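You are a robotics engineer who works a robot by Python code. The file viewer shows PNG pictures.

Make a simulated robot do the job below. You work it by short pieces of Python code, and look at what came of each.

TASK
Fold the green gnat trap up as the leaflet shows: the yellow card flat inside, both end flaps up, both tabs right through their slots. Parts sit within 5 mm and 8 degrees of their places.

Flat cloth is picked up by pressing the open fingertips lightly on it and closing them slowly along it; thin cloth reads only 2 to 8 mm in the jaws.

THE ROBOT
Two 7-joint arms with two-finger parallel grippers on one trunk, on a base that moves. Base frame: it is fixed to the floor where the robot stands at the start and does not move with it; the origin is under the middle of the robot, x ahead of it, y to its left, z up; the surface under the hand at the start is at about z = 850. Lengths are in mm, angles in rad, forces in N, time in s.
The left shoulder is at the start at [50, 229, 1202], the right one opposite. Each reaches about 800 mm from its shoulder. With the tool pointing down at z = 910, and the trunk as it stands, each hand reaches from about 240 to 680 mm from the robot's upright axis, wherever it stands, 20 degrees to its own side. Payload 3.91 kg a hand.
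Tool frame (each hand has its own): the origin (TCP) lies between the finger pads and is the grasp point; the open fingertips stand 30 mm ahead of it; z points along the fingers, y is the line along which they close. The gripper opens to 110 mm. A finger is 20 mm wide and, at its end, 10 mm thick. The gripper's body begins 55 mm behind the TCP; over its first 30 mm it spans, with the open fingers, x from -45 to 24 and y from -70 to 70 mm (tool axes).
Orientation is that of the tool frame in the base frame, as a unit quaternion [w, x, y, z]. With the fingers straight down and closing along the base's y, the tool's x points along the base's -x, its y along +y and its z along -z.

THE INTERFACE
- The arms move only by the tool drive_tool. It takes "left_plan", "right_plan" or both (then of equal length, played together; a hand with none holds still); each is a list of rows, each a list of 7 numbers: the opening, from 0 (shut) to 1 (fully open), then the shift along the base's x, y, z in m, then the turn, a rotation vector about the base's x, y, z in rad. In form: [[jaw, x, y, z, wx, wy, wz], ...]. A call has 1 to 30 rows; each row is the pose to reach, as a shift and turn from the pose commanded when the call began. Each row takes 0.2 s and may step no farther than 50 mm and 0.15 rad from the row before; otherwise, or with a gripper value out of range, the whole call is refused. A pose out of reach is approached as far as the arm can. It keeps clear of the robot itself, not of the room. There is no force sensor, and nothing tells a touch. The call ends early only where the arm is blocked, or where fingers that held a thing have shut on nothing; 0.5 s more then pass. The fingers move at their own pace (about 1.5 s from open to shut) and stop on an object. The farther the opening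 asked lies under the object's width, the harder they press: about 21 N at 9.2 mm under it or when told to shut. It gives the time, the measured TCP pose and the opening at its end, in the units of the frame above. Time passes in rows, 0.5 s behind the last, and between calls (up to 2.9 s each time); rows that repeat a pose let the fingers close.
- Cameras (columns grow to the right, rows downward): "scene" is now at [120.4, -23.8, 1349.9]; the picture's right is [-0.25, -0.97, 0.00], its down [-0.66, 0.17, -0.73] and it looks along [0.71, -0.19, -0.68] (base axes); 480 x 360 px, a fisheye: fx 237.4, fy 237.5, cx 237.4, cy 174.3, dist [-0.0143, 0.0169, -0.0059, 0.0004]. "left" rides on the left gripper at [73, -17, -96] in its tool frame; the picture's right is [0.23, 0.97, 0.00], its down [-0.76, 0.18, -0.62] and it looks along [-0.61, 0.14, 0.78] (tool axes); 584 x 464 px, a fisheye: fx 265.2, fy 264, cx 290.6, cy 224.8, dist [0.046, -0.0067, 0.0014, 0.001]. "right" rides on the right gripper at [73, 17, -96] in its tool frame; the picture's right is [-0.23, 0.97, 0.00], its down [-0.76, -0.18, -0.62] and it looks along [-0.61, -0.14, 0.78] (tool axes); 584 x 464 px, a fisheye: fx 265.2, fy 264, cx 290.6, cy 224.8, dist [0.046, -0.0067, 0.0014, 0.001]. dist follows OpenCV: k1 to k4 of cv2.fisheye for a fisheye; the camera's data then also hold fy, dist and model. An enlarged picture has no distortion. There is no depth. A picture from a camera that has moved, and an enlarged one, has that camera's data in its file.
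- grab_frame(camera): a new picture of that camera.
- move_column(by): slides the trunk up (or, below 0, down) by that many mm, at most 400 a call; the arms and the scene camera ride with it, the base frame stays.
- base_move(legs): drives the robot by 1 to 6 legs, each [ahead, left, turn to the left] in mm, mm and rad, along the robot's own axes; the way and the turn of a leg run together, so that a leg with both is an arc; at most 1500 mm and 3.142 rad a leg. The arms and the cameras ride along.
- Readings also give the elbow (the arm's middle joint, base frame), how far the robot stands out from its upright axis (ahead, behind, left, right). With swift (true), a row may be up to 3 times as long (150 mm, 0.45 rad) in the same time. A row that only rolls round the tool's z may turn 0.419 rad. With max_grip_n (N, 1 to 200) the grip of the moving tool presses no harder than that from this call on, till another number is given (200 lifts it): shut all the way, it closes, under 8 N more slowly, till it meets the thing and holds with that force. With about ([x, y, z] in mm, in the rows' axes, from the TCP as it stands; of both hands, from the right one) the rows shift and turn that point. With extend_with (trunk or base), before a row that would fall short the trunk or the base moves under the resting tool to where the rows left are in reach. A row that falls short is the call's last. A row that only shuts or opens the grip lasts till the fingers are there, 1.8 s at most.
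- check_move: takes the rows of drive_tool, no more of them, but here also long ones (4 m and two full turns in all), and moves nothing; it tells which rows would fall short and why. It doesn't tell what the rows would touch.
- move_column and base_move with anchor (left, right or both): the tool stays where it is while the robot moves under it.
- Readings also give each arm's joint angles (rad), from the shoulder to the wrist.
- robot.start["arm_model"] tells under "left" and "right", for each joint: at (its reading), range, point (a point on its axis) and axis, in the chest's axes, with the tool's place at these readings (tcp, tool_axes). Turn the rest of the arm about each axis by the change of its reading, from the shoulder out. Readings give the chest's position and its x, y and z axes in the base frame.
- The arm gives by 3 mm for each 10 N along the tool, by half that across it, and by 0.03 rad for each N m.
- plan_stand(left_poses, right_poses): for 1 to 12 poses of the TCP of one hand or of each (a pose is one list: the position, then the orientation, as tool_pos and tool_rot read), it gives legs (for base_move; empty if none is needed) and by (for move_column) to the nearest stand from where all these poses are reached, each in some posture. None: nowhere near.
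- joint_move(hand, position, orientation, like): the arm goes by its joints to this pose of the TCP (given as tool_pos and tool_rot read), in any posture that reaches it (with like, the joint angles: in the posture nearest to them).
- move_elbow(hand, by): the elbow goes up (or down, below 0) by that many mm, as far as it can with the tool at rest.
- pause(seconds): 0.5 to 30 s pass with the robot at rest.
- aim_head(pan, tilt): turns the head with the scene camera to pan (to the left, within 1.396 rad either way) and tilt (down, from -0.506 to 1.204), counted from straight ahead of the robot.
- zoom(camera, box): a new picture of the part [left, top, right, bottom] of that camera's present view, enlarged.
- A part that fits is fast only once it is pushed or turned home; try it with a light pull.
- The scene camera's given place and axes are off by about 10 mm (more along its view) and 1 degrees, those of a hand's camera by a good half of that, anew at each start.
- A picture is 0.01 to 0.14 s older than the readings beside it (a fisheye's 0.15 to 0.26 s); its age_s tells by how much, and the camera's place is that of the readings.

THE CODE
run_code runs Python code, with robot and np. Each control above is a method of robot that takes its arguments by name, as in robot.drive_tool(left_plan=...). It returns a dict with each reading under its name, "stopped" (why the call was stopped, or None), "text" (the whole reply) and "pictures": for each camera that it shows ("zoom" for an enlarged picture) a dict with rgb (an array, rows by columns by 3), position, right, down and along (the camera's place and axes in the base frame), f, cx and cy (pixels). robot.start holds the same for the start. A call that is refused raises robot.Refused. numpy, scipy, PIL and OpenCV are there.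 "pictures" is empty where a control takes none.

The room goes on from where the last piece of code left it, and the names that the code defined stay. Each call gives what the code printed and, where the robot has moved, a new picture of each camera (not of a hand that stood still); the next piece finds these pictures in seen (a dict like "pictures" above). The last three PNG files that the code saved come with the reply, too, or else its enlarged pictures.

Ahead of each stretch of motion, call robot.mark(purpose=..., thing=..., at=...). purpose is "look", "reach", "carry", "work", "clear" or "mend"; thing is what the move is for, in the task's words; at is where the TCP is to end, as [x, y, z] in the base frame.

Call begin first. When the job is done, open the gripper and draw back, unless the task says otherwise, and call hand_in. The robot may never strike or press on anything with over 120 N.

Request:
begin()

```text
The code runs in /workdir/runs/start0.
clock: 0.0
left_tool_pos: [416.2, 33.4, 1143.3]
left_tool_rot: [0.0, 0.0, 1.0, 0.0]
left_gripper_width: 110.0
left_joint angles: [1.984, 0.36, -1.649, 1.689, -1.18, 1.593, -1.82]
left_elbow: [324.5, 316.8, 1320.1]
right_tool_pos: [359.9, -317.9, 1110.9]
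right_tool_rot: [0.0, 0.0, 1.0, 0.0]
right_gripper_width: 109.8
right_joint angles: [-0.258, 2.204, 0.314, 2.101, -1.03, 1.276, -2.508]
right_elbow: [115.1, -475.0, 1377.0]
trunk travel left (down, up): [-422.0, 81.0]
robot x, y, heading: [0.6, 1.2, -0.005]
stands out: [460.0, 295.0, 376.0, 550.0]
chest position: [0.3, 0.1, 1202.2]
chest axes: [[1.0, 0.0, 0.0], [0.0, 1.0, 0.0], [0.0, 0.0, 1.0]]
head pan, tilt: [-0.255, 0.745]
at 0 s; pictures: scene, right, left
```

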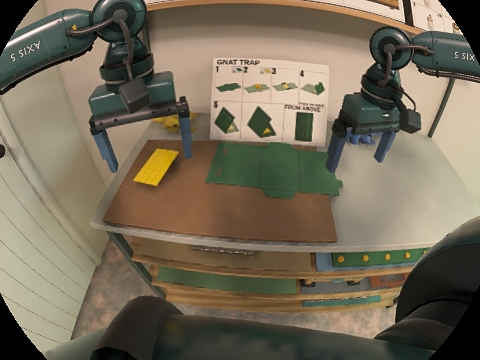

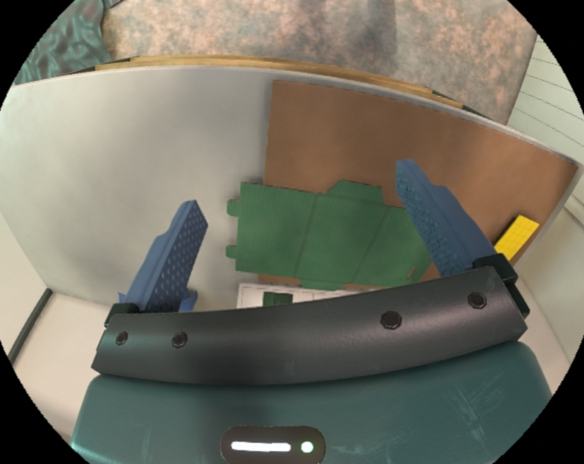

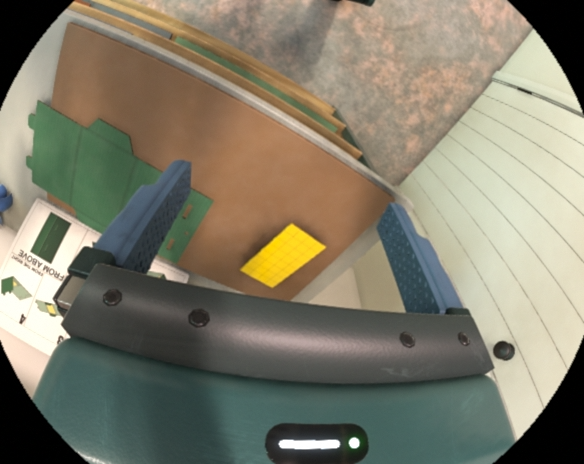

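```python
from PIL import Image
print(robot.start.keys())
z1=robot.zoom(camera="scene", box=[205,52,335,150])
z2=robot.zoom(camera="scene", box=[200,130,350,210])
z3=robot.zoom(camera="scene", box=[120,135,200,195])
for z in (z1,z2,z3):
    p=z['pictures']['zoom']; print({k:(v if k!='rgb' else v.shape) for k,v in p.items()})
print(robot.start['arm_model'])
```

```text
dict_keys(['stopped', 'text', 'clock', 'left_tool_pos', 'left_tool_rot', 'left_gripper_width', 'left_joint angles', 'left_elbow', 'right_tool_pos', 'right_tool_rot', 'right_gripper_width', 'right_joint angles', 'right_elbow', 'trunk travel left (down, up)', 'robot x, y, heading', 'stands out', 'chest position', 'chest axes', 'head pan, tilt', 'pictures', 'arm_model'])
{'position': array([ 120.4,  -23.8, 1349.9]), 'right': array([-0.2523, -0.9676,  0.    ]), 'down': array([-0.6565,  0.1712, -0.7346]), 'along': array([ 0.7108, -0.1854, -0.6785]), 'f': 753.8, 'cx': 114.1, 'cy': 508.0, 'age_s': 0.177, 'rgb': (480, 480, 3)}
{'position': array([ 120.4,  -23.8, 1349.9]), 'right': array([-0.2523, -0.9676,  0.    ]), 'down': array([-0.6565,  0.1712, -0.7346]), 'along': array([ 0.7108, -0.1854, -0.6785]), 'f': 703.0, 'cx': 112.9, 'cy': 254.0, 'age_s': 0.177, 'rgb': (480, 480, 3)}
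{'position': array([ 120.4,  -23.8, 1349.9]), 'right': array([-0.2523, -0.9676,  0.    ]), 'down': array([-0.6565,  0.1712, -0.7346]), 'along': array([ 0.7108, -0.1854, -0.6785]), 'f': 1239.2, 'cx': 677.1, 'cy': 293.7, 'age_s': 0.177, 'rgb': (480, 480, 3)}
{'left': {'at': [1.98374, 0.35901, -1.64934, 1.68896, -1.18002, 1.59401, -1.82055], 'range': [[-1.15192, 2.96706], [-0.40143, 2.56563], [-2.56563, 2.56563], [0.03491, 2.51327], [-2.86234, 2.86234], [-2.00713, 2.00713], [-3.00197, 3.00197]], 'point': [[50.0, 164.6, 0.0], [50.0, 229.0, 0.0], [129.8, 261.7, 34.9], [322.9, 319.2, 117.9], [364.6, 231.1, 127.8], [415.4, 33.5, 132.7], [415.4, 33.5, 77.7]], 'axis': [[0.0, -1.0, 0.0], [-0.4014, 0.0, 0.9159], [-0.8575, -0.3513, -0.3758], [0.3749, 0.0735, -0.9242], [-0.2488, 0.9683, -0.0239], [0.9685, 0.2489, 0.0004], [-0.0006, 0.0006, 1.0]], 'slides': [False, False, False, False, False, False, False], 'tcp': [415.5, 33.4, -57.3], 'tool_axes': [[-1.0, -0.0017, -0.0006], [-0.0017, 1.0, -0.0006], [0.0006, -0.0006, -1.0]]}, 'right': {'at': [-0.25918, 2.20365, 0.31486, 2.1012, -1.03044, 1.27496, -2.50856], 'range': [[-1.15192, 2.96706], [-0.40143, 2.56563], [-2.56563, 2.56563], [0.03491, 2.51327], [-2.86234, 2.86234], [-2.00713, 2.00713], [-3.00197, 3.00197]], 'point': [[50.0, -164.6, 0.0], [50.0, -229.0, 0.0], [64.1, -304.0, 53.2], [116.6, -475.3, 177.2], [203.2, -433.0, 159.1], [360.6, -317.6, 99.7], [360.6, -317.5, 44.7]], 'axis': [[0.0, -1.0, 0.0], [-0.9666, 0.0, 0.2562], [0.1515, -0.8063, 0.5717], [-0.103, 0.5624, 0.8204], [0.7713, 0.566, -0.2912], [-0.5916, 0.8062, 0.0001], [0.0002, 0.0003, -1.0]], 'slides': [False, False, False, False, False, False, False], 'tcp': [360.6, -317.5, -90.3], 'tool_axes': [[-1.0, 0.0, -0.0002], [0.0, 1.0, 0.0003], [0.0002, 0.0003, -1.0]]}}
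at 0 s; pictures: 002_zoom.png, 003_zoom.png, 004_zoom.png
```

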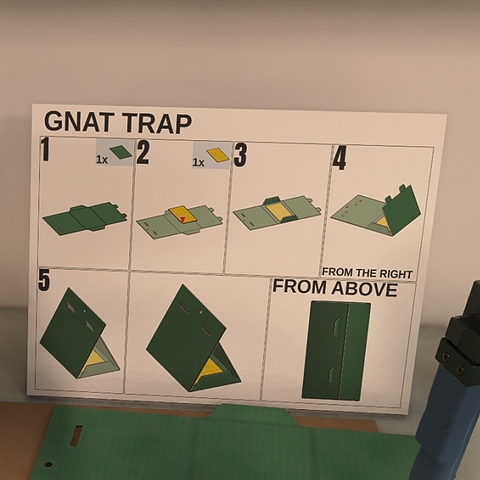

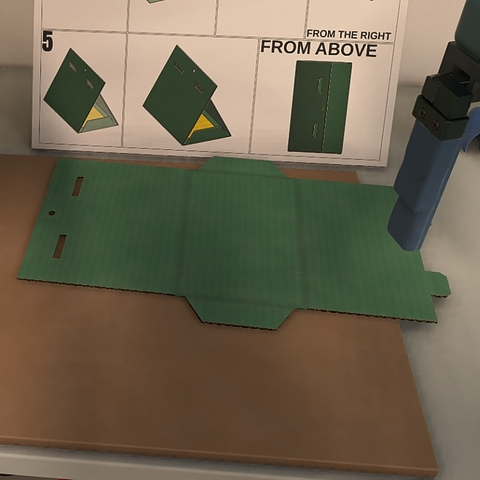

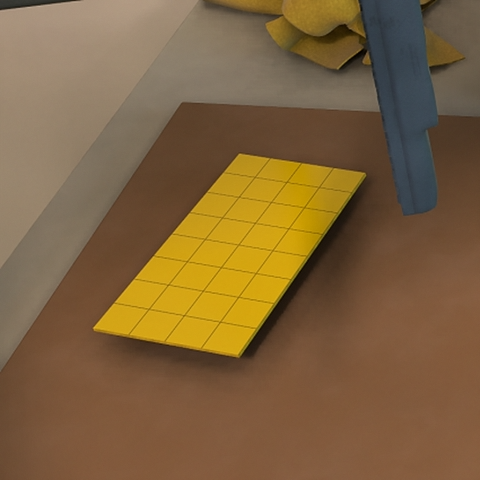

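```python
def Z(cam,box,name=None):
    r=robot.zoom(camera=cam, box=[float(b) for b in box]); p=r['pictures']['zoom']
    if name: Image.fromarray(p['rgb']).save(name)
    return p
def tile(ps,name,cols=2,scale=1):
    ims=[p['rgb'] if isinstance(p,dict) else p for p in ps]
    h=max(i.shape[0] for i in ims); w=max(i.shape[1] for i in ims)
    rows=(len(ims)+cols-1)//cols
    o=np.zeros((rows*h,cols*w,3),np.uint8)
    for k,i in enumerate(ims): o[(k//cols)*h:(k//cols)*h+i.shape[0],(k%cols)*w:(k%cols)*w+i.shape[1]]=i
    im=Image.fromarray(o)
    if scale!=1: im=im.resize((int(o.shape[1]*scale),int(o.shape[0]*scale)),Image.LANCZOS)
    im.save(name)
a=[Z('scene',[x-17,y-17,x+17,y+17]) for x,y in [(229,85),(257,85),(286,86),(313,87)]]
tile(a,'a.png',2,1.3)
b=[Z('scene',[x-20,y-20,x+20,y+20]) for x,y in [(227,121),(261,121),(304,124)]]
tile(b,'b.png',2,1.3)
```

```text
at 0 s; pictures: a.png, b.png
```

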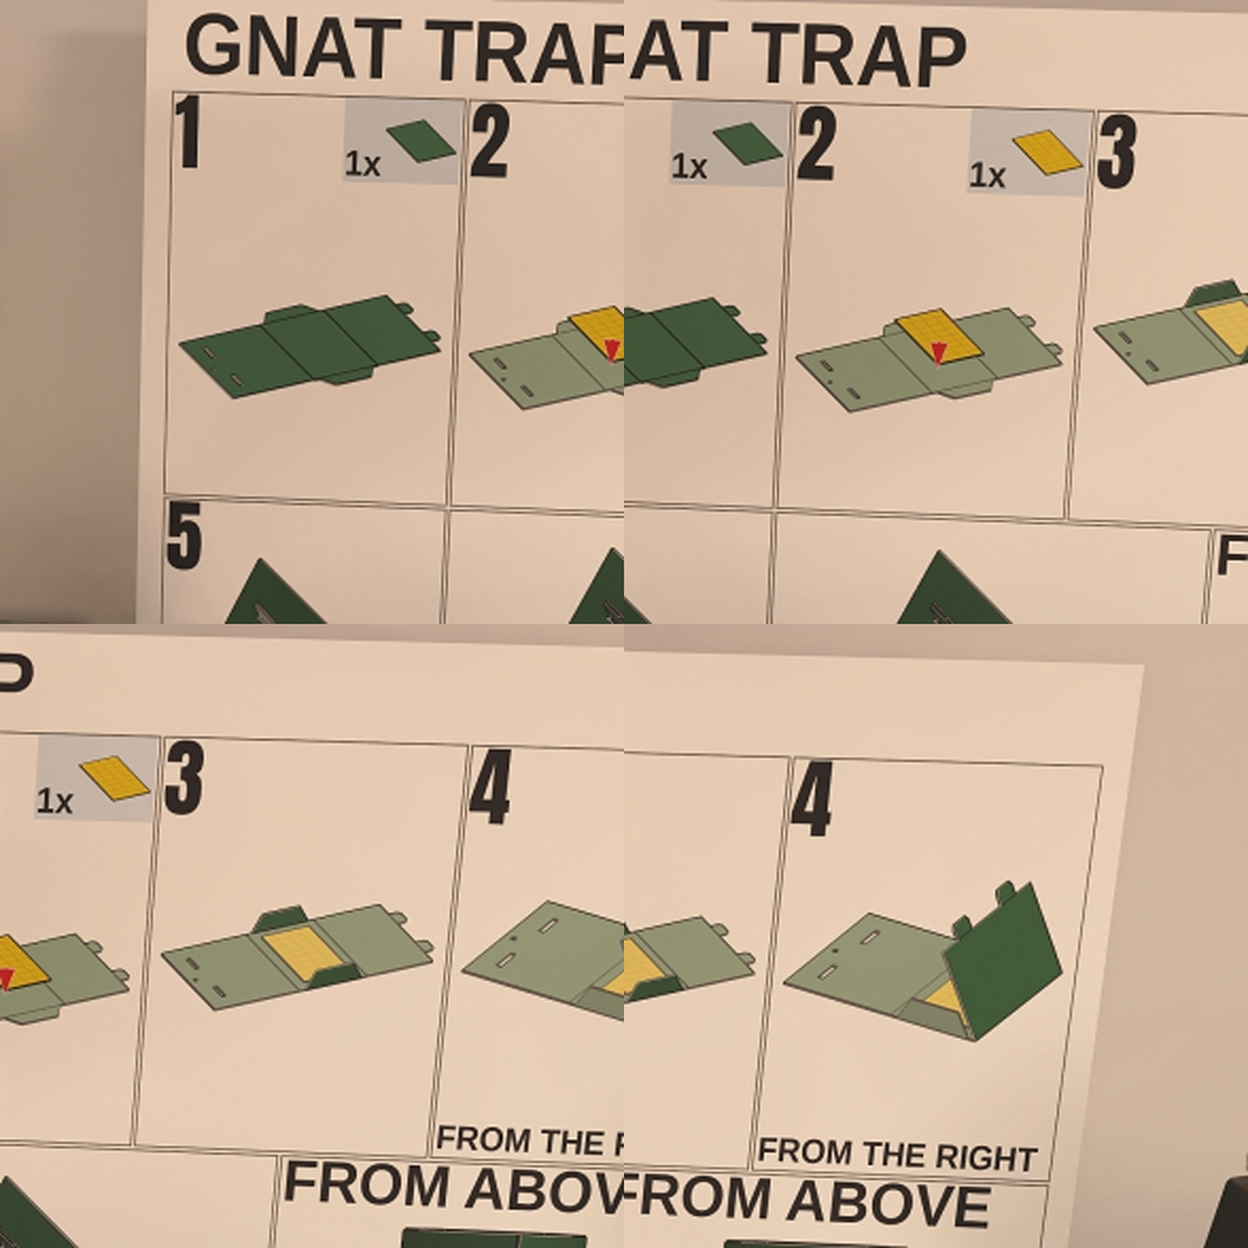

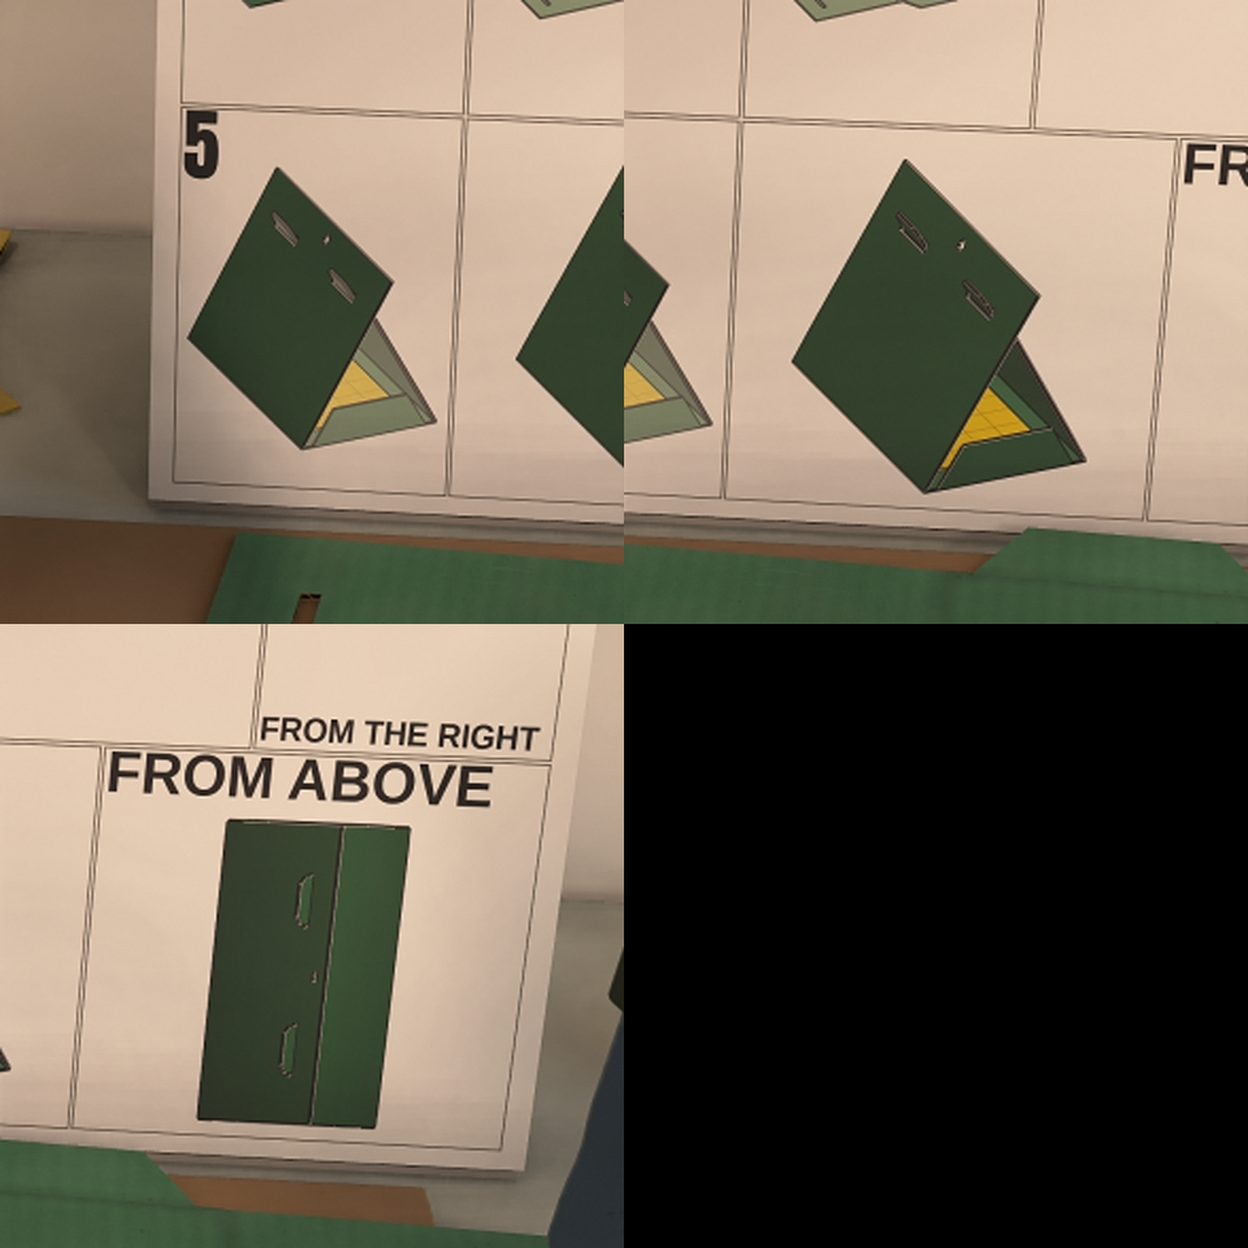

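```python
L1=Z('left',[225,195,345,315]); L2=Z('left',[15,80,225,290])
R1=Z('right',[215,130,445,360]); R2=Z('right',[470,190,570,290])
tile([L1,L2,R1,R2],'a.png',2)
for p in (L1,L2,R1,R2): print({k:(v if k!='rgb' else v.shape) for k,v in p.items()})
S1=Z('scene',[200,135,255,190]);S2=Z('scene',[250,138,310,198]);S3=Z('scene',[292,143,352,203]);S4=Z('scene',[128,140,183,195])
tile([S1,S2,S3,S4],'b.png',2,1.25)
```

```text
{'position': array([ 343.6,   15.7, 1240.1]), 'right': array([-2.296e-01,  9.732e-01, -8.000e-04]), 'down': array([0.761 , 0.18  , 0.6233]), 'along': array([ 0.6067,  0.1425, -0.782 ]), 'f': 1227.0, 'cx': 320.1, 'cy': 141.5, 'age_s': 0.248, 'rgb': (584, 584, 3)}
{'position': array([ 343.6,   15.7, 1240.1]), 'right': array([-2.296e-01,  9.732e-01, -8.000e-04]), 'down': array([0.761 , 0.18  , 0.6233]), 'along': array([ 0.6067,  0.1425, -0.782 ]), 'f': 374.6, 'cx': 678.8, 'cy': 399.9, 'age_s': 0.248, 'rgb': (584, 584, 3)}
{'position': array([ 288.4, -300.3, 1207.1]), 'right': array([0.2262, 0.974 , 0.0016]), 'down': array([ 0.7613, -0.1779,  0.6236]), 'along': array([ 0.6077, -0.1399, -0.7818]), 'f': 561.4, 'cx': 181.7, 'cy': 233.7, 'age_s': 0.184, 'rgb': (584, 584, 3)}
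{'position': array([ 288.4, -300.3, 1207.1]), 'right': array([0.2262, 0.974 , 0.0016]), 'down': array([ 0.7613, -0.1779,  0.6236]), 'along': array([ 0.6077, -0.1399, -0.7818]), 'f': 679.3, 'cx': -532.1, 'cy': 229.4, 'age_s': 0.184, 'rgb': (584, 584, 3)}
at 0 s; pictures: a.png, b.png
```

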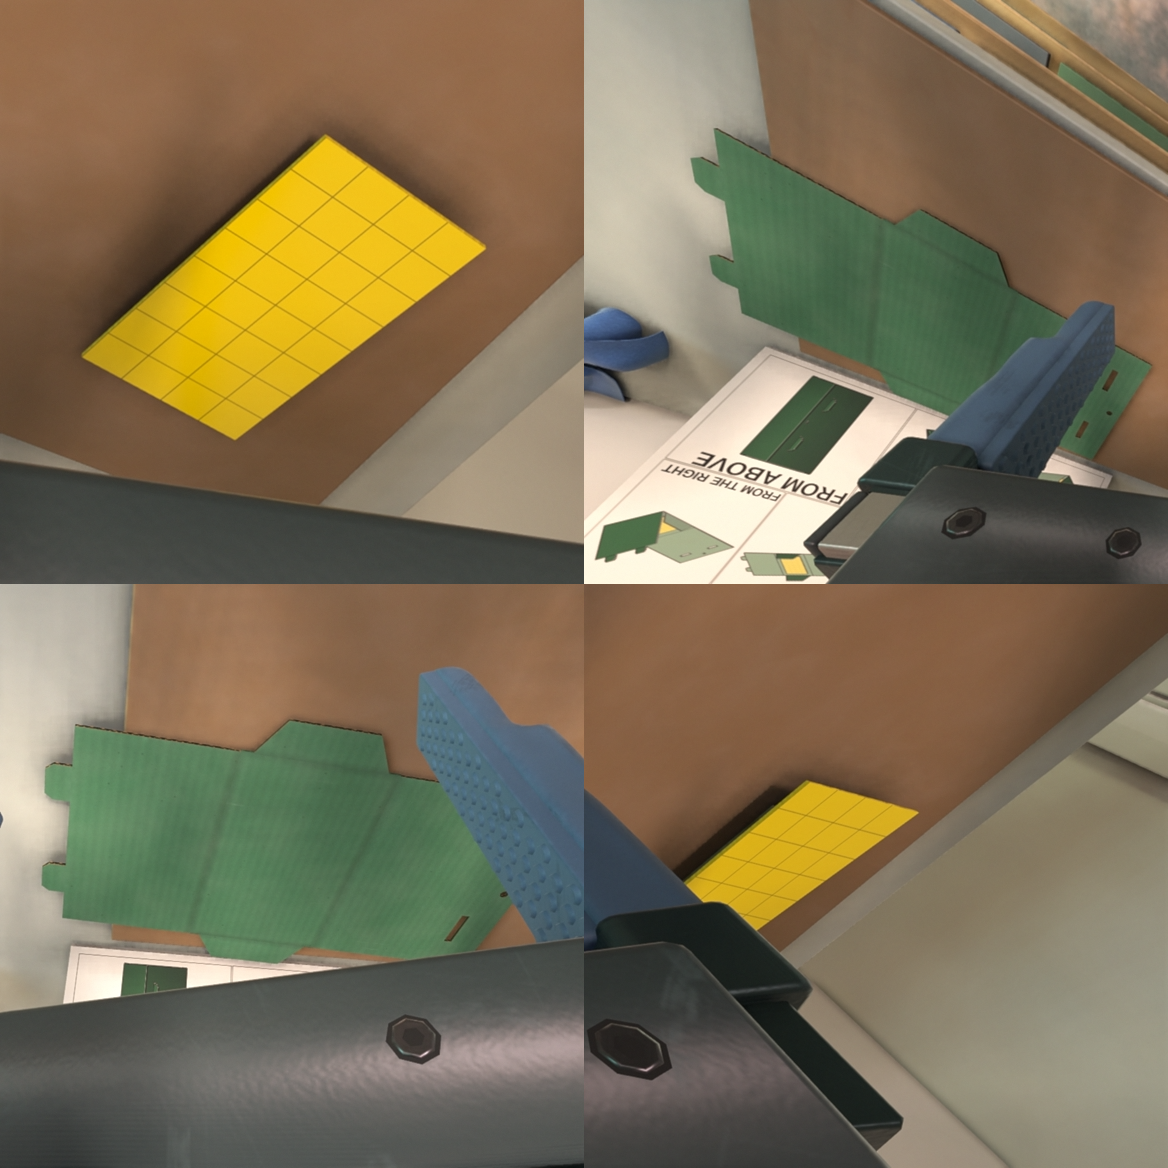

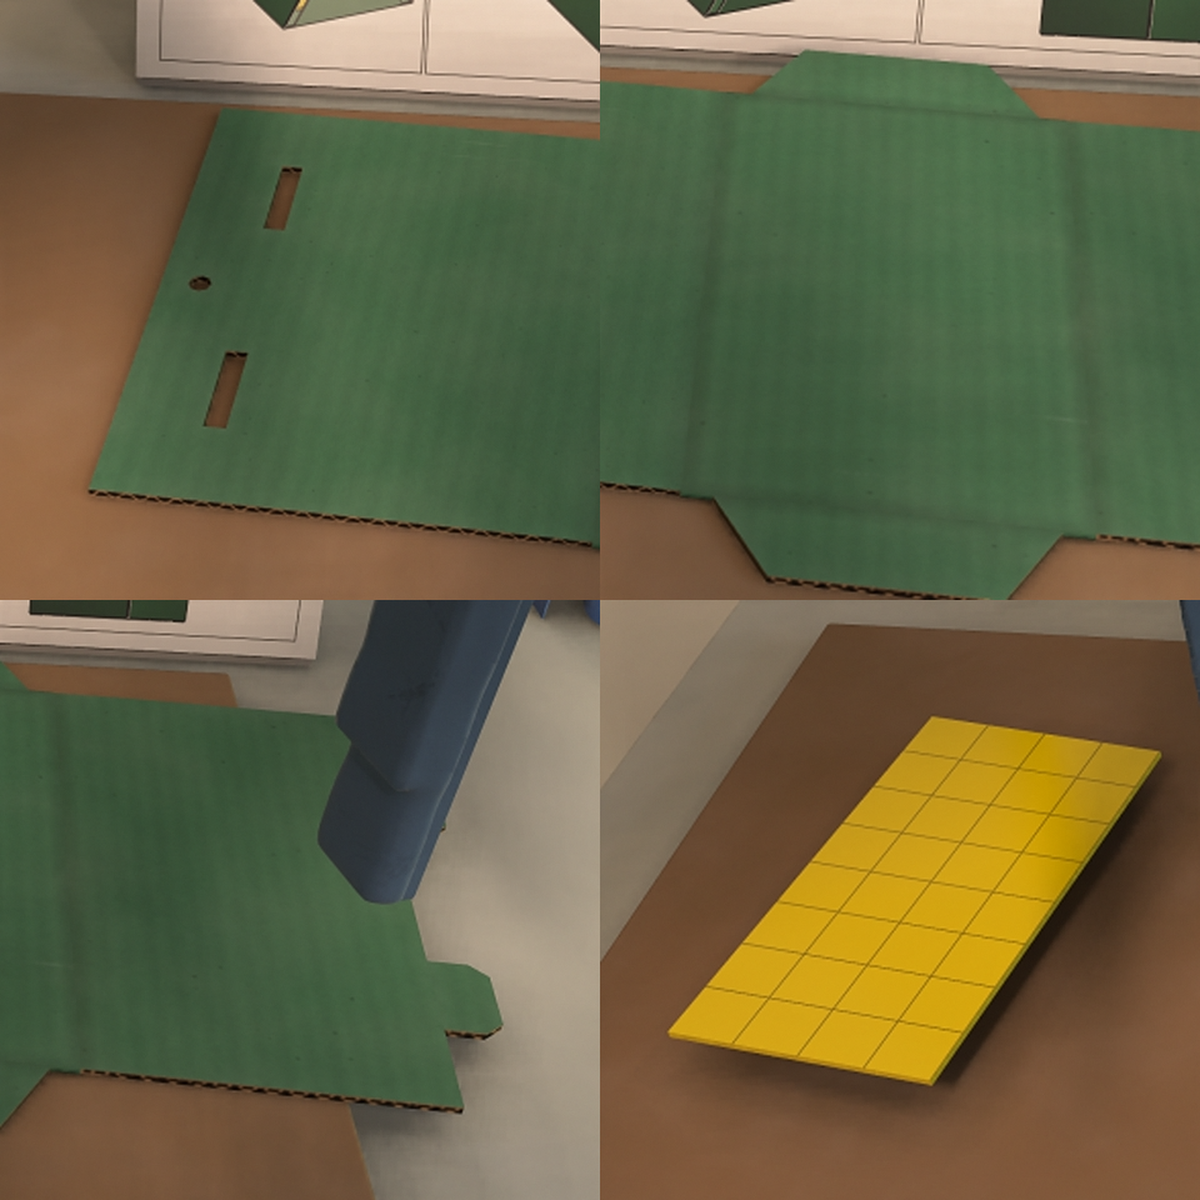

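```python
import cv2
from scipy.spatial.transform import Rotation as Rot
from scipy.optimize import least_squares
np.set_printoptions(precision=1,suppress=True,linewidth=160)
def ray(p,u,v):
    if 'dist' in p and p.get('dist') is not None:
        K=np.array([[p['f'],0,p['cx']],[0,p.get('fy',p['f']),p['cy']],[0,0,1.]])
        x,y=cv2.fisheye.undistortPoints(np.array([[[u,v]]],float),K,np.array(p['dist'],float))[0,0]
    else:
        x=(u-p['cx'])/p['f']; y=(v-p['cy'])/p['f']
    d=x*np.array(p['right'])+y*np.array(p['down'])+np.array(p['along'])
    return np.array(p['position'],float),d/np.linalg.norm(d)
def onz(p,u,v,z):
    o,d=ray(p,u,v); return o+d*(z-o[2])/d[2]
def tri(obs):
    A=np.zeros((3,3));b=np.zeros(3);rs=[ray(*o) for o in obs]
    for o,d in rs:
        M=np.eye(3)-np.outer(d,d);A+=M;b+=M@o
    X=np.linalg.solve(A,b)
    return X,[float(np.round(np.linalg.norm(np.cross(X-o,d)),1)) for o,d in rs]
def proj(p,X):
    X=np.atleast_2d(np.array(X,float))-np.array(p['position'])
    c=np.stack([X@np.array(p['right']),X@np.array(p['down']),X@np.array(p['along'])],1)
    if 'dist' in p and p.get('dist') is not None:
        r=np.hypot(c[:,0],c[:,1]);th=np.arctan2(r,c[:,2]);k=p['dist']
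        td=th*(1+k[0]*th**2+k[1]*th**4+k[2]*th**6+k[3]*th**8)
        s=td/np.maximum(r,1e-9)
        return np.stack([p['cx']+p['f']*c[:,0]*s,p['cy']+p.get('fy',p['f'])*c[:,1]*s],1)
    return np.stack([p['cx']+p['f']*c[:,0]/c[:,2],p['cy']+p['f']*c[:,1]/c[:,2]],1)
s=1/1.25
print('card near right',tri([(L1,325,135),(S4,(933-600)*s,(1081-600)*s),(R2,807-584,781-584)]))
print('card near left',tri([(L1,486,246),(S4,(669-600)*s,(1033-600)*s),(R2,918-584,812-584)]))
print('card far right',tri([(L1,83,356),(S4,(1160-600)*s,(752-600)*s)]))
print('card far left',tri([(L1,235,439),(S4,(933-600)*s,(716-600)*s)]))
print('tabwall near corner',tri([(L2,715-584,128),(S3,463*s,(1108-600)*s),(R1,76,726-584)]))
print('tabwall far corner',tri([(L2,742-584,314),(R1,63,917-584)]))
print('slotwall near corner',tri([(L2,1151-584,363),(S1,90*s,489*s)]))
print('near flap L',tri([(L2,996-584,252),(S2,(769-600)*s,576*s),(R1,382,735-584)]))
print('far flap R',tri([(S2,(990-600)*s,66*s),(R1,210,957-584)]))
print('far flap L',tri([(S2,(805-600)*s,50*s),(R1,281,963-584)]))
print('hole',tri([(L2,1109-584,413),(S1,200*s,283*s),(R1,504,894-584)]))
print({k:(v if k!='rgb' else v.shape) for k,v in robot.start['pictures']['scene'].items()})
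```

```text
card near right (array([619.6,  82.6, 882. ]), [1.4, 2.0, 0.7])
card near left (array([660.4, 158.8, 882.2]), [1.8, 1.8, 0.5])
card far right (array([742.6,   7.7, 898.4]), [1.0, 1.0])
card far left (array([765. ,  77.3, 910.8]), [0.4, 0.4])
tabwall near corner (array([ 460.9, -415.8,  866. ]), [2.7, 4.4, 2.7])
tabwall far corner (array([ 649.8, -496.3,  860.4]), [2.1, 2.1])
slotwall near corner (array([595.1, -54.4, 887.5]), [0.9, 0.9])
near flap L (array([ 513.1, -209.8,  869.7]), [1.2, 2.2, 1.6])
far flap R (array([ 724. , -372.8,  872.6]), [2.8, 2.8])
far flap L (array([ 743.2, -307.7,  877.5]), [3.4, 3.4])
hole (array([ 700.2, -107.3,  868.7]), [0.7, 2.6, 1.9])
{'position': array([ 120.4,  -23.8, 1349.9]), 'right': array([-0.3, -1. ,  0. ]), 'down': array([-0.7,  0.2, -0.7]), 'along': array([ 0.7, -0.2, -0.7]), 'f': 237.4, 'cx': 237.4, 'cy': 174.3, 'fy': 237.5, 'dist': array([-0.,  0., -0.,  0.]), 'model': 'fisheye', 'age_s': 0.177, 'rgb': (360, 480, 3)}
at 0 s; pictures: none, as the robot has not moved
```

```python
np.set_printoptions(precision=2,suppress=True,linewidth=160)
RA=Z('right',[218,175,318,280]); RB=Z('right',[290,172,410,297]); RC=Z('right',[365,205,465,305]); RD=Z('right',[225,40,325,140])
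tile([RA,RB,RC,RD],'a.png',2)
LA=Z('left',[10,90,110,200]); LB=Z('left',[60,105,170,235]); LC=Z('left',[135,180,235,280]); LD=Z('left',[320,150,420,250])
tile([LA,LB,LC,LD],'b.png',2)
SA=Z('scene',[80,175,160,255]); SB=Z('scene',[300,195,380,275]); SC=Z('scene',[130,100,210,180]); SD=Z('scene',[310,100,390,180])
tile([SA,SB,SC,SD],'c.png',2)
```

```text
at 0 s; pictures: a.png, b.png, c.png
```

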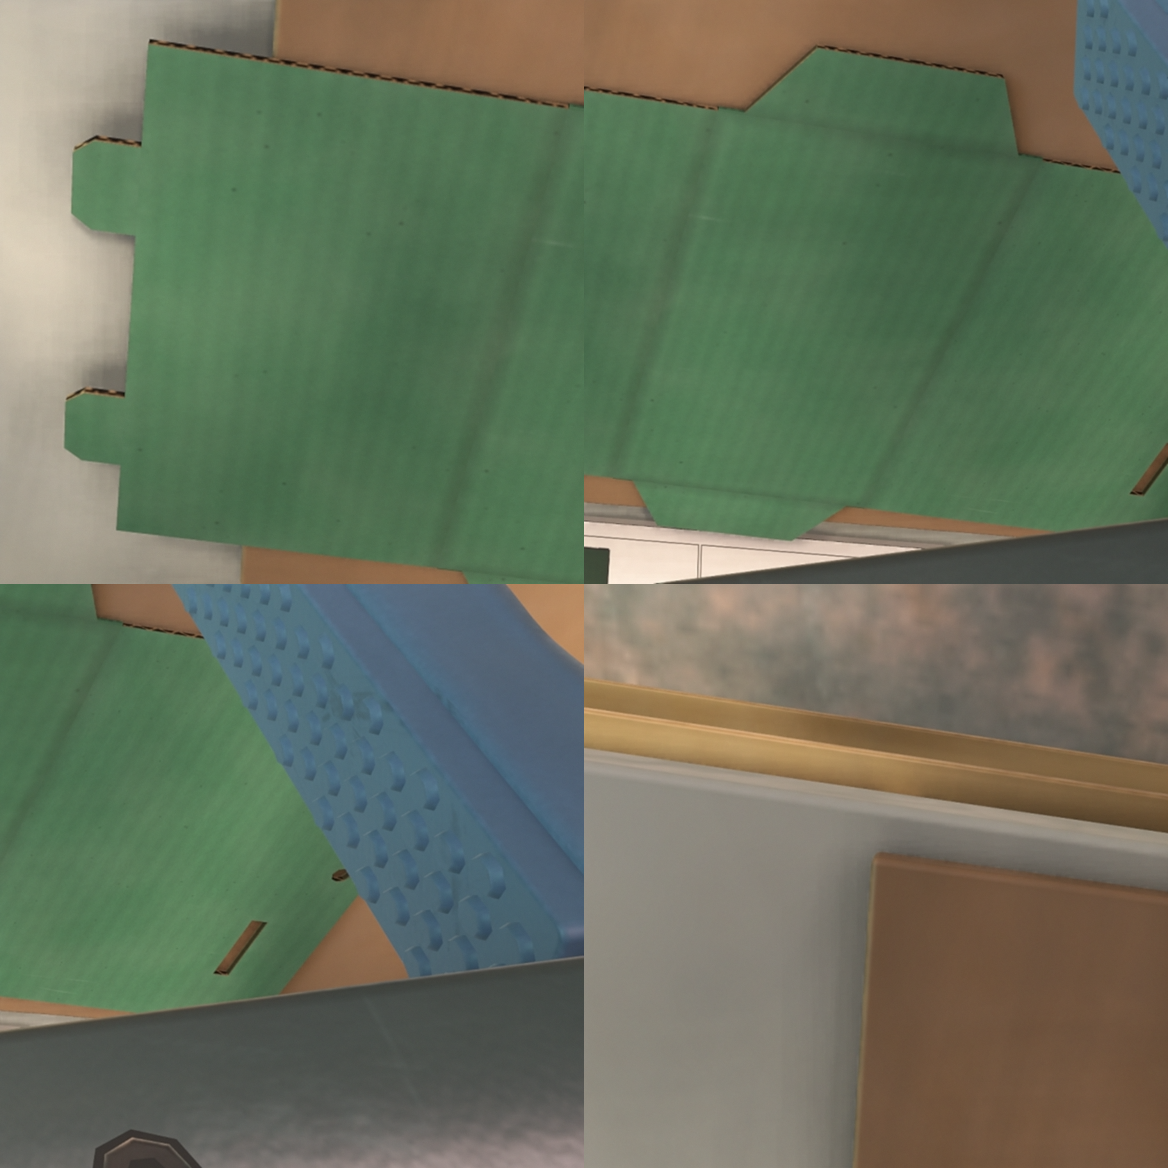

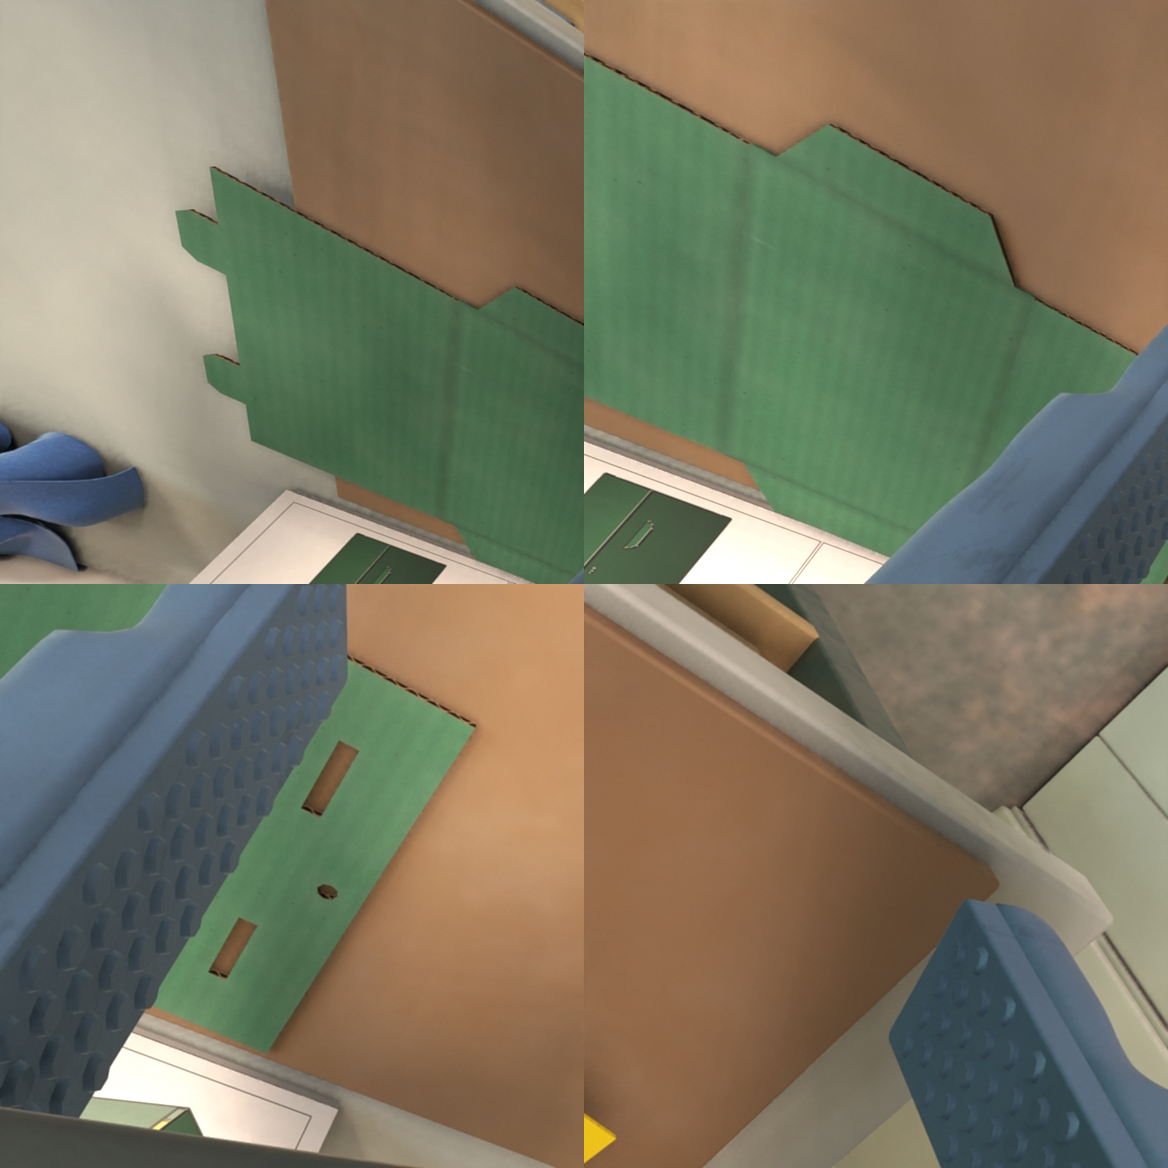

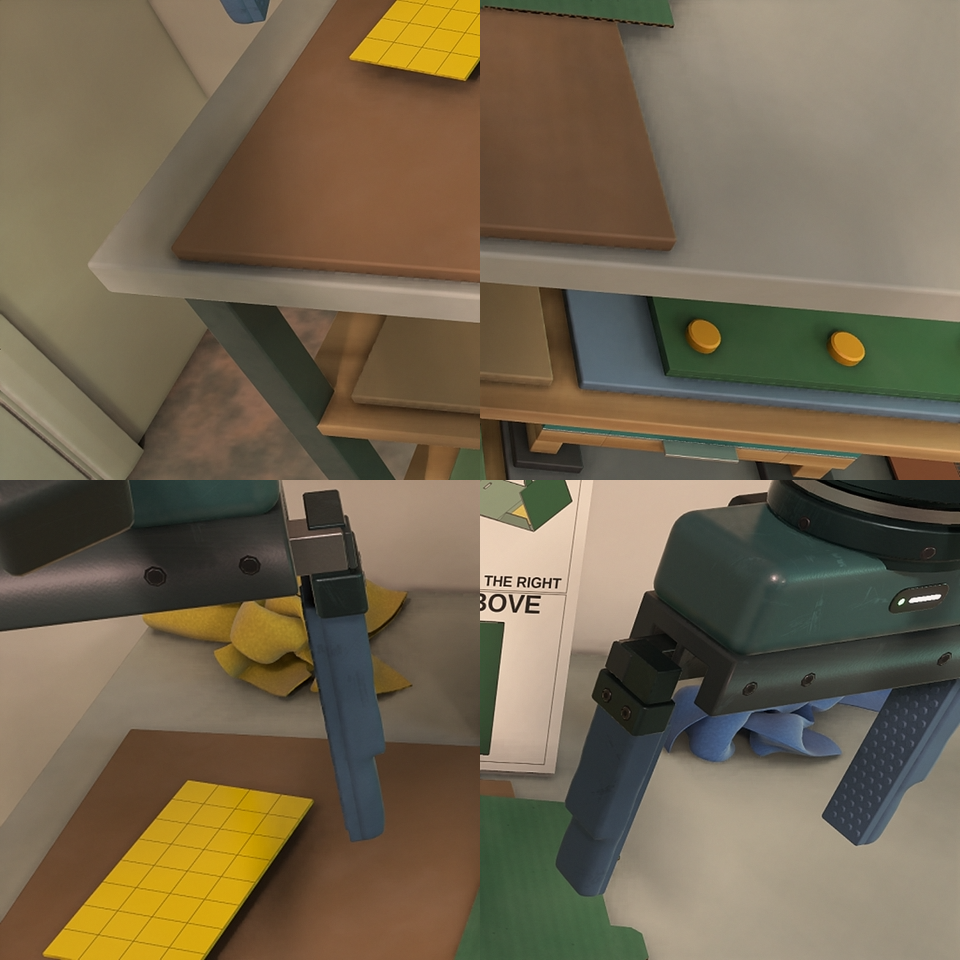

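```python
F1=Z('right',[140,185,240,285]);F2=Z('right',[375,145,475,245]);F3=Z('left',[115,145,215,245]);F4=Z('left',[355,185,455,285])
tile([F1,F2,F3,F4],'a.png',2)
F5=Z('scene',[85,135,135,185]);F6=Z('scene',[162,120,212,170]);F7=Z('scene',[310,135,360,185]);F8=Z('scene',[358,125,408,175])
tile([F5,F6,F7,F8],'b.png',2)
def q2R(q): return Rot.from_quat([q[1],q[2],q[3],q[0]]).as_matrix()
def R2q(R):
    q=Rot.from_matrix(R).as_quat(); return [float(q[3]),float(q[0]),float(q[1]),float(q[2])]
st=robot.start
def tips(st,h):
    R=q2R(st[h+'_tool_rot']);P=np.array(st[h+'_tool_pos']);w=st[h+'_gripper_width']/2
    return np.array([P+R@np.array([x,y,30]) for y in (-w,w) for x in (-10,10)])
for p,h in [(F1,'right'),(F2,'right'),(F3,'left'),(F4,'left'),(F5,'left'),(F6,'left'),(F7,'right'),(F8,'right')]:
    print(proj(p,tips(st,h)).round(0).tolist())
```

```text
[[403.0, 203.0], [326.0, 64.0], [1337.0, 20.0], [1338.0, -152.0]]
[[-755.0, 422.0], [-821.0, 301.0], [61.0, 263.0], [62.0, 112.0]]
[[476.0, 264.0], [476.0, 109.0], [1316.0, 429.0], [1384.0, 305.0]]
[[-792.0, 35.0], [-793.0, -128.0], [98.0, 211.0], [171.0, 79.0]]
[[885.0, 242.0], [894.0, 296.0], [386.0, 320.0], [375.0, 380.0]]
[[260.0, 346.0], [270.0, 406.0], [-295.0, 434.0], [-307.0, 501.0]]
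[[600.0, 251.0], [662.0, 304.0], [187.0, 329.0], [238.0, 388.0]]
[[126.0, 334.0], [175.0, 376.0], [-201.0, 396.0], [-161.0, 443.0]]
at 0 s; pictures: a.png, b.png
```

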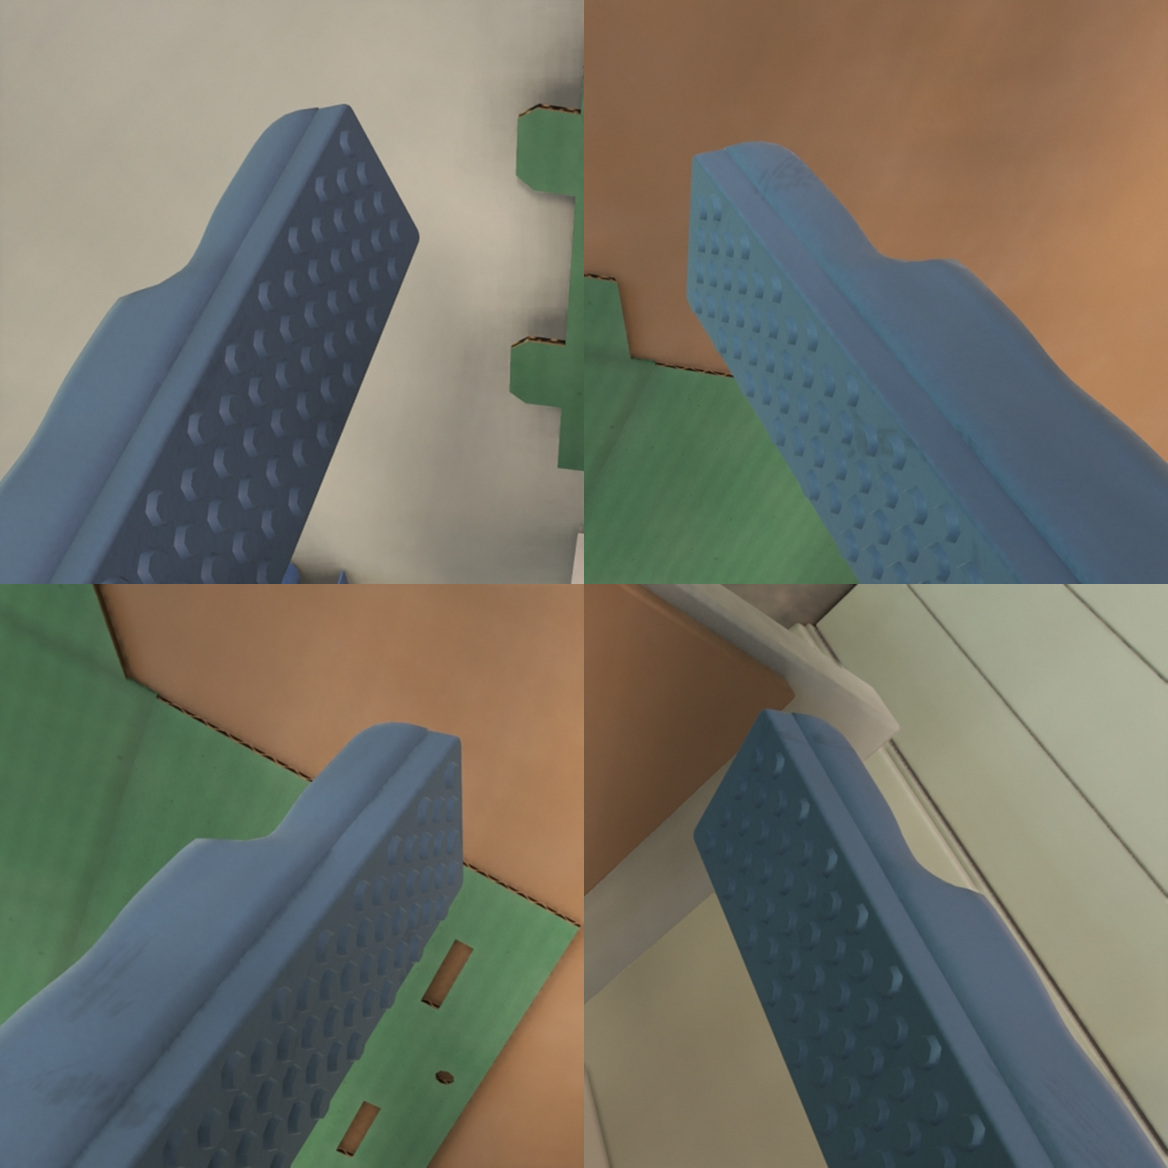

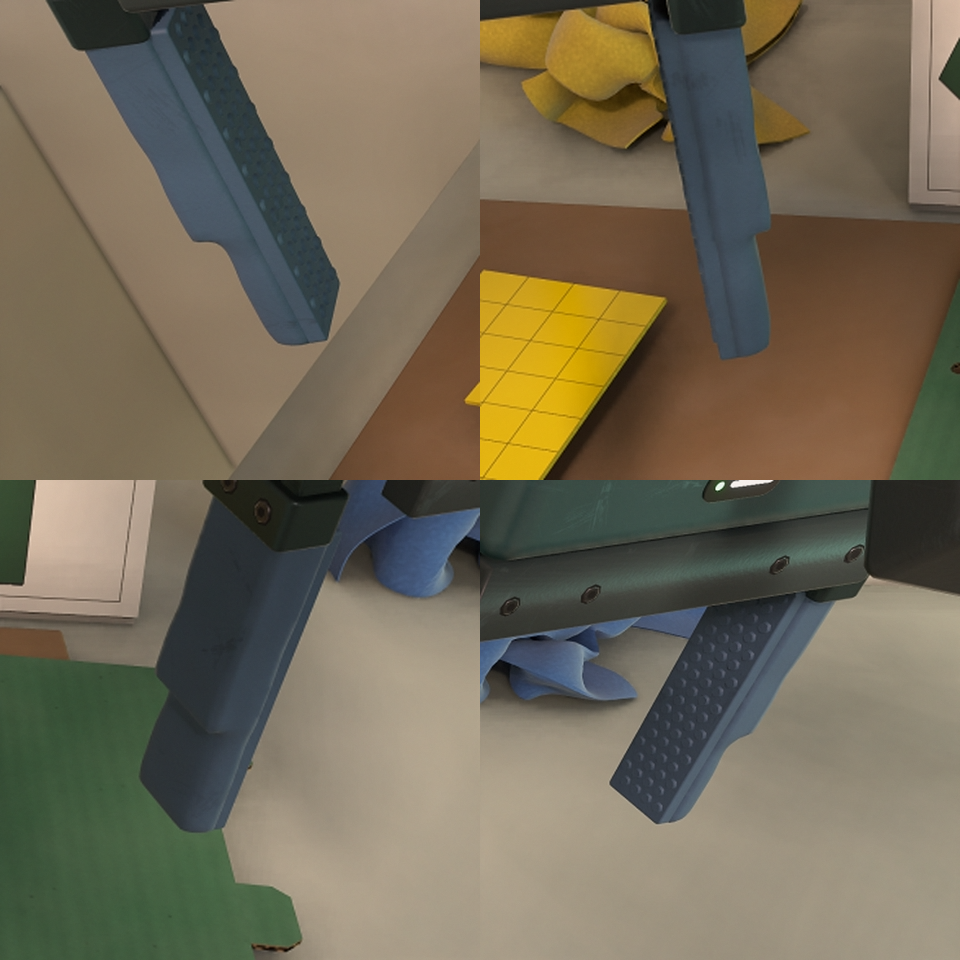

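```python
CAL={'scene':np.zeros(6),'left':np.zeros(6),'right':np.zeros(6)}
def fix(p,cam,cal=None):
    c=(cal or CAL)[cam]
    M=np.stack([p['right'],p['down'],p['along']],1).astype(float)
    M2=M@Rot.from_rotvec(c[3:]).as_matrix()
    q=dict(p);q['position']=np.array(p['position'])+M@c[:3];q['right'],q['down'],q['along']=M2.T
    return q
P0=dict(x0=620,y0=-290,th=-0.38,z=866,Lh=95,yt=-190,ys=215,tc=48,tw=15,tl=22,fb=55,ft=38,fh=32,sl=17,s0=185,s1=195,hs=205,
        cx=700,cy=85,cth=-0.5,cz=885,cl=80,cw=42,tipz=30)
names=list(P0)
def B(P,a,b,c=0):
    t=P['th'];return np.array([P['x0']+a*np.cos(t)-b*np.sin(t),P['y0']+a*np.sin(t)+b*np.cos(t),P['z']+c])
def C(P,a,b):
    t=P['cth'];a*=P['cl'];b*=P['cw'];return np.array([P['cx']+a*np.cos(t)-b*np.sin(t),P['cy']+a*np.sin(t)+b*np.cos(t),P['cz']])
OBS=[]
def ob(p,cam,u,v,expr,sig=2): OBS.append((p,cam,u,v,compile(expr,'e','eval') if isinstance(expr,str) else expr,sig,expr))
def many(p,cam,ox,oy,sc,l):
    for u,v,e in l: ob(p,cam,(u-ox)/sc,(v-oy)/sc,e)
many(RA,'right',0,0,1,[(149,43,'B(P,-Lh,yt)'),(117,530,'B(P,Lh,yt)'),(141,147,'B(P,-tc-tw,yt)'),(135,236,'B(P,-tc+tw,yt)'),(125,396,'B(P,tc-tw,yt)'),(120,465,'B(P,tc+tw,yt)')])
many(RB,'right',584,0,1,[(747,111,'B(P,-Lh,-fb)'),(819,48,'B(P,-Lh-fh,-ft)'),(1003,78,'B(P,-Lh-fh,ft)'),(1018,155,'B(P,-Lh,fb)'),(634,482,'B(P,Lh,-fb)'),(658,526,'B(P,Lh+fh,-ft)'),(793,540,'B(P,Lh+fh,ft)'),(846,507,'B(P,Lh,fb)')])
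many(RC,'right',0,584,1,[(251,922,'B(P,tc-sl,s0)'),(266,923,'B(P,tc-sl,s1)'),(228,974,'B(P,tc+sl,s1)'),(214,973,'B(P,tc+sl,s0)'),(340,875,'B(P,0,hs)')])
many(LA,'left',0,0,1,[(210,168,'B(P,-Lh,yt)'),(251,440,'B(P,Lh,yt)'),(218,224,'B(P,-tc-tw,yt)'),(226,275,'B(P,-tc+tw,yt)'),(240,366,'B(P,tc-tw,yt)'),(246,404,'B(P,tc+tw,yt)')])
many(LB,'left',584,0,1,[(778,156,'B(P,-Lh,-fb)'),(830,126,'B(P,-Lh-fh,-ft)'),(990,215,'B(P,-Lh-fh,ft)'),(1014,287,'B(P,-Lh,fb)'),(744,462,'B(P,Lh,-fb)'),(775,510,'B(P,Lh+fh,-ft)')])
many(LC,'left',0,584,1,[(475,727,'B(P,-Lh,ys)'),(269,1052,'B(P,Lh,ys)'),(340,741,'B(P,-tc-sl,s0)'),(358,750,'B(P,-tc-sl,s1)'),(319,816,'B(P,-tc+sl,s1)'),(301,809,'B(P,-tc+sl,s0)'),(239,918,'B(P,tc-sl,s0)'),(257,925,'B(P,tc-sl,s1)'),(226,978,'B(P,tc+sl,s1)'),(208,973,'B(P,tc+sl,s0)'),(327,891,'B(P,0,hs)')])
many(S1,'scene',0,0,1.25,[(90,489,'B(P,-Lh,ys)'),(219,110,'B(P,Lh,ys)'),(283,167,'B(P,tc+sl,s1)'),(302,168,'B(P,tc+sl,s0)'),(284,229,'B(P,tc-sl,s0)'),(264,228,'B(P,tc-sl,s1)'),(226,352,'B(P,-tc+sl,s1)'),(248,353,'B(P,-tc+sl,s0)'),(227,428,'B(P,-tc-sl,s0)'),(204,426,'B(P,-tc-sl,s1)'),(200,283,'B(P,0,hs)')])
many(S2,'scene',600,0,1.25,[(755,93,'B(P,Lh,fb)'),(805,50,'B(P,Lh+fh,ft)'),(990,66,'B(P,Lh+fh,-ft)'),(1037,118,'B(P,Lh,-fb)'),(714,497,'B(P,-Lh,fb)'),(769,576,'B(P,-Lh-fh,ft)'),(1062,536,'B(P,-Lh,-fb)')])
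many(S3,'scene',0,600,1.25,[(463,1108,'B(P,-Lh,yt)'),(445,1031,'B(P,-tc-tw,yt)'),(427,962,'B(P,-tc+tw,yt)')])
many(S4,'scene',600,600,1.25,[(933,1081,'C(P,-1,-1)'),(669,1033,'C(P,-1,1)'),(1160,752,'C(P,1,-1)'),(933,716,'C(P,1,1)')])
many(L1,'left',0,0,1,[(326,138,'C(P,-1,-1)'),(486,248,'C(P,-1,1)'),(83,357,'C(P,1,-1)'),(235,439,'C(P,1,1)')])
many(R2,'right',584,584,1,[(809,782,'C(P,-1,-1)'),(918,812,'C(P,-1,1)')])
def tipf(st,h,x,sy):
    R=q2R(st[h+'_tool_rot']);Pp=np.array(st[h+'_tool_pos']);w=st[h+'_gripper_width']/2
    return lambda P: Pp+R@np.array([x,sy*w,P['tipz']])
for p,cam,h,x,sy,u,v,sg in [(F1,'right','right',-10,-1,420,238,10),(F1,'right','right',10,-1,347,102,10),(F2,'right','right',-10,1,103,303,10),(F2,'right','right',10,1,109,155,10),
 (F3,'left','left',-10,-1,463,302,10),(F3,'left','left',10,-1,461,153,10),(F4,'left','left',-10,1,109,251,10),(F4,'left','left',10,1,181,124,10),
 (F5,'scene','left',-10,1,340,283,6),(F5,'scene','left',10,1,327,341,6),(F6,'scene','left',10,-1,241,359,6),(F7,'scene','right',10,1,222,348,6),(F8,'scene','right',-10,-1,130,304,6),(F8,'scene','right',10,-1,178,344,6)]:
    ob(p,cam,u,v,tipf(st,h,x,sy),sg)
def unpack(x):
    P=dict(zip(names,x[:len(names)]));r=x[len(names):]
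    return P,{'scene':r[:6],'left':r[6:12],'right':r[12:18]}
def resid(x):
    P,cal=unpack(x);env=dict(P);env.update(B=B,C=C,P=P);o=[]
    cache={}
    for p,cam,u,v,e,sg,_ in OBS:
        X=e(P) if callable(e) else eval(e,env)
        if id(p) not in cache: cache[id(p)]=fix(p,cam,cal)
        o+=list((proj(cache[id(p)],X)[0]-[u,v])/sg)
    for k,s_ in (('scene',1),('left',.6),('right',.6)):
        o+=list(cal[k]/(s_*np.array([7,7,12,.012,.012,.012])))
    o+=[(P['tipz']-30)/1.0,(P['tl']-22)]
    return np.array(o)
sol=least_squares(resid,np.r_[[P0[n] for n in names],np.zeros(18)],x_scale='jac')
P,CAL=unpack(sol.x)
cov=np.linalg.inv(sol.jac.T@sol.jac);sd=np.sqrt(np.diag(cov))
print({n:(round(P[n],3),round(s_,3)) for n,s_ in zip(names,sd)})
for k in CAL: print(k,CAL[k][:3],np.degrees(CAL[k][3:]))
r=sol.fun[:2*len(OBS)].reshape(-1,2)
print(np.sqrt((r**2).mean()))
for o,rr in zip(OBS,r):
    if np.abs(rr).max()>1.2: print(o[1],o[6] if isinstance(o[6],str) else 'tip',rr*o[5])
```

```text
{'x0': (np.float64(616.835), np.float64(1.854)), 'y0': (np.float64(-294.601), np.float64(1.089)), 'th': (np.float64(-0.401), np.float64(0.003)), 'z': (np.float64(861.506), np.float64(2.02)), 'Lh': (np.float64(100.559), np.float64(0.573)), 'yt': (np.float64(-177.431), np.float64(0.719)), 'ys': (np.float64(212.754), np.float64(0.887)), 'tc': (np.float64(50.066), np.float64(0.329)), 'tw': (np.float64(16.302), np.float64(0.336)), 'tl': (np.float64(22.0), np.float64(1.0)), 'fb': (np.float64(50.298), np.float64(0.305)), 'ft': (np.float64(32.856), np.float64(0.28)), 'fh': (np.float64(29.413), np.float64(0.439)), 'sl': (np.float64(17.596), np.float64(0.263)), 's0': (np.float64(176.938), np.float64(0.707)), 's1': (np.float64(183.752), np.float64(0.732)), 'hs': (np.float64(199.231), np.float64(0.878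)), 'cx': (np.float64(706.06), np.float64(3.176)), 'cy': (np.float64(78.679), np.float64(1.221)), 'cth': (np.float64(-0.491), np.float64(0.005)), 'cz': (np.float64(874.652), np.float64(2.567)), 'cl': (np.float64(80.143), np.float64(0.704)), 'cw': (np.float64(42.479), np.float64(0.406)), 'tipz': (np.float64(29.5), np.float64(0.963))}
scene [5.61 6.04 8.12] [-0.32 -0.09  0.03]
left [ 1.49 -3.69  2.69] [ 0.55 -0.51  0.1 ]
right [-3.2  -4.56  2.52] [-0.03 -0.18 -0.36]
0.46397976276024605
right B(P,-Lh,-fb) [-1.14  2.91]
left B(P,-Lh,yt) [ 0.02 -2.53]
left B(P,-Lh,-fb) [-1.56  2.54]
scene B(P,Lh,ys) [ 2.52 -2.47]
scene B(P,-Lh,-fb) [-0.43 -3.07]
scene tip [10.31 -0.17]
at 0 s; pictures: none, as the robot has not moved
```

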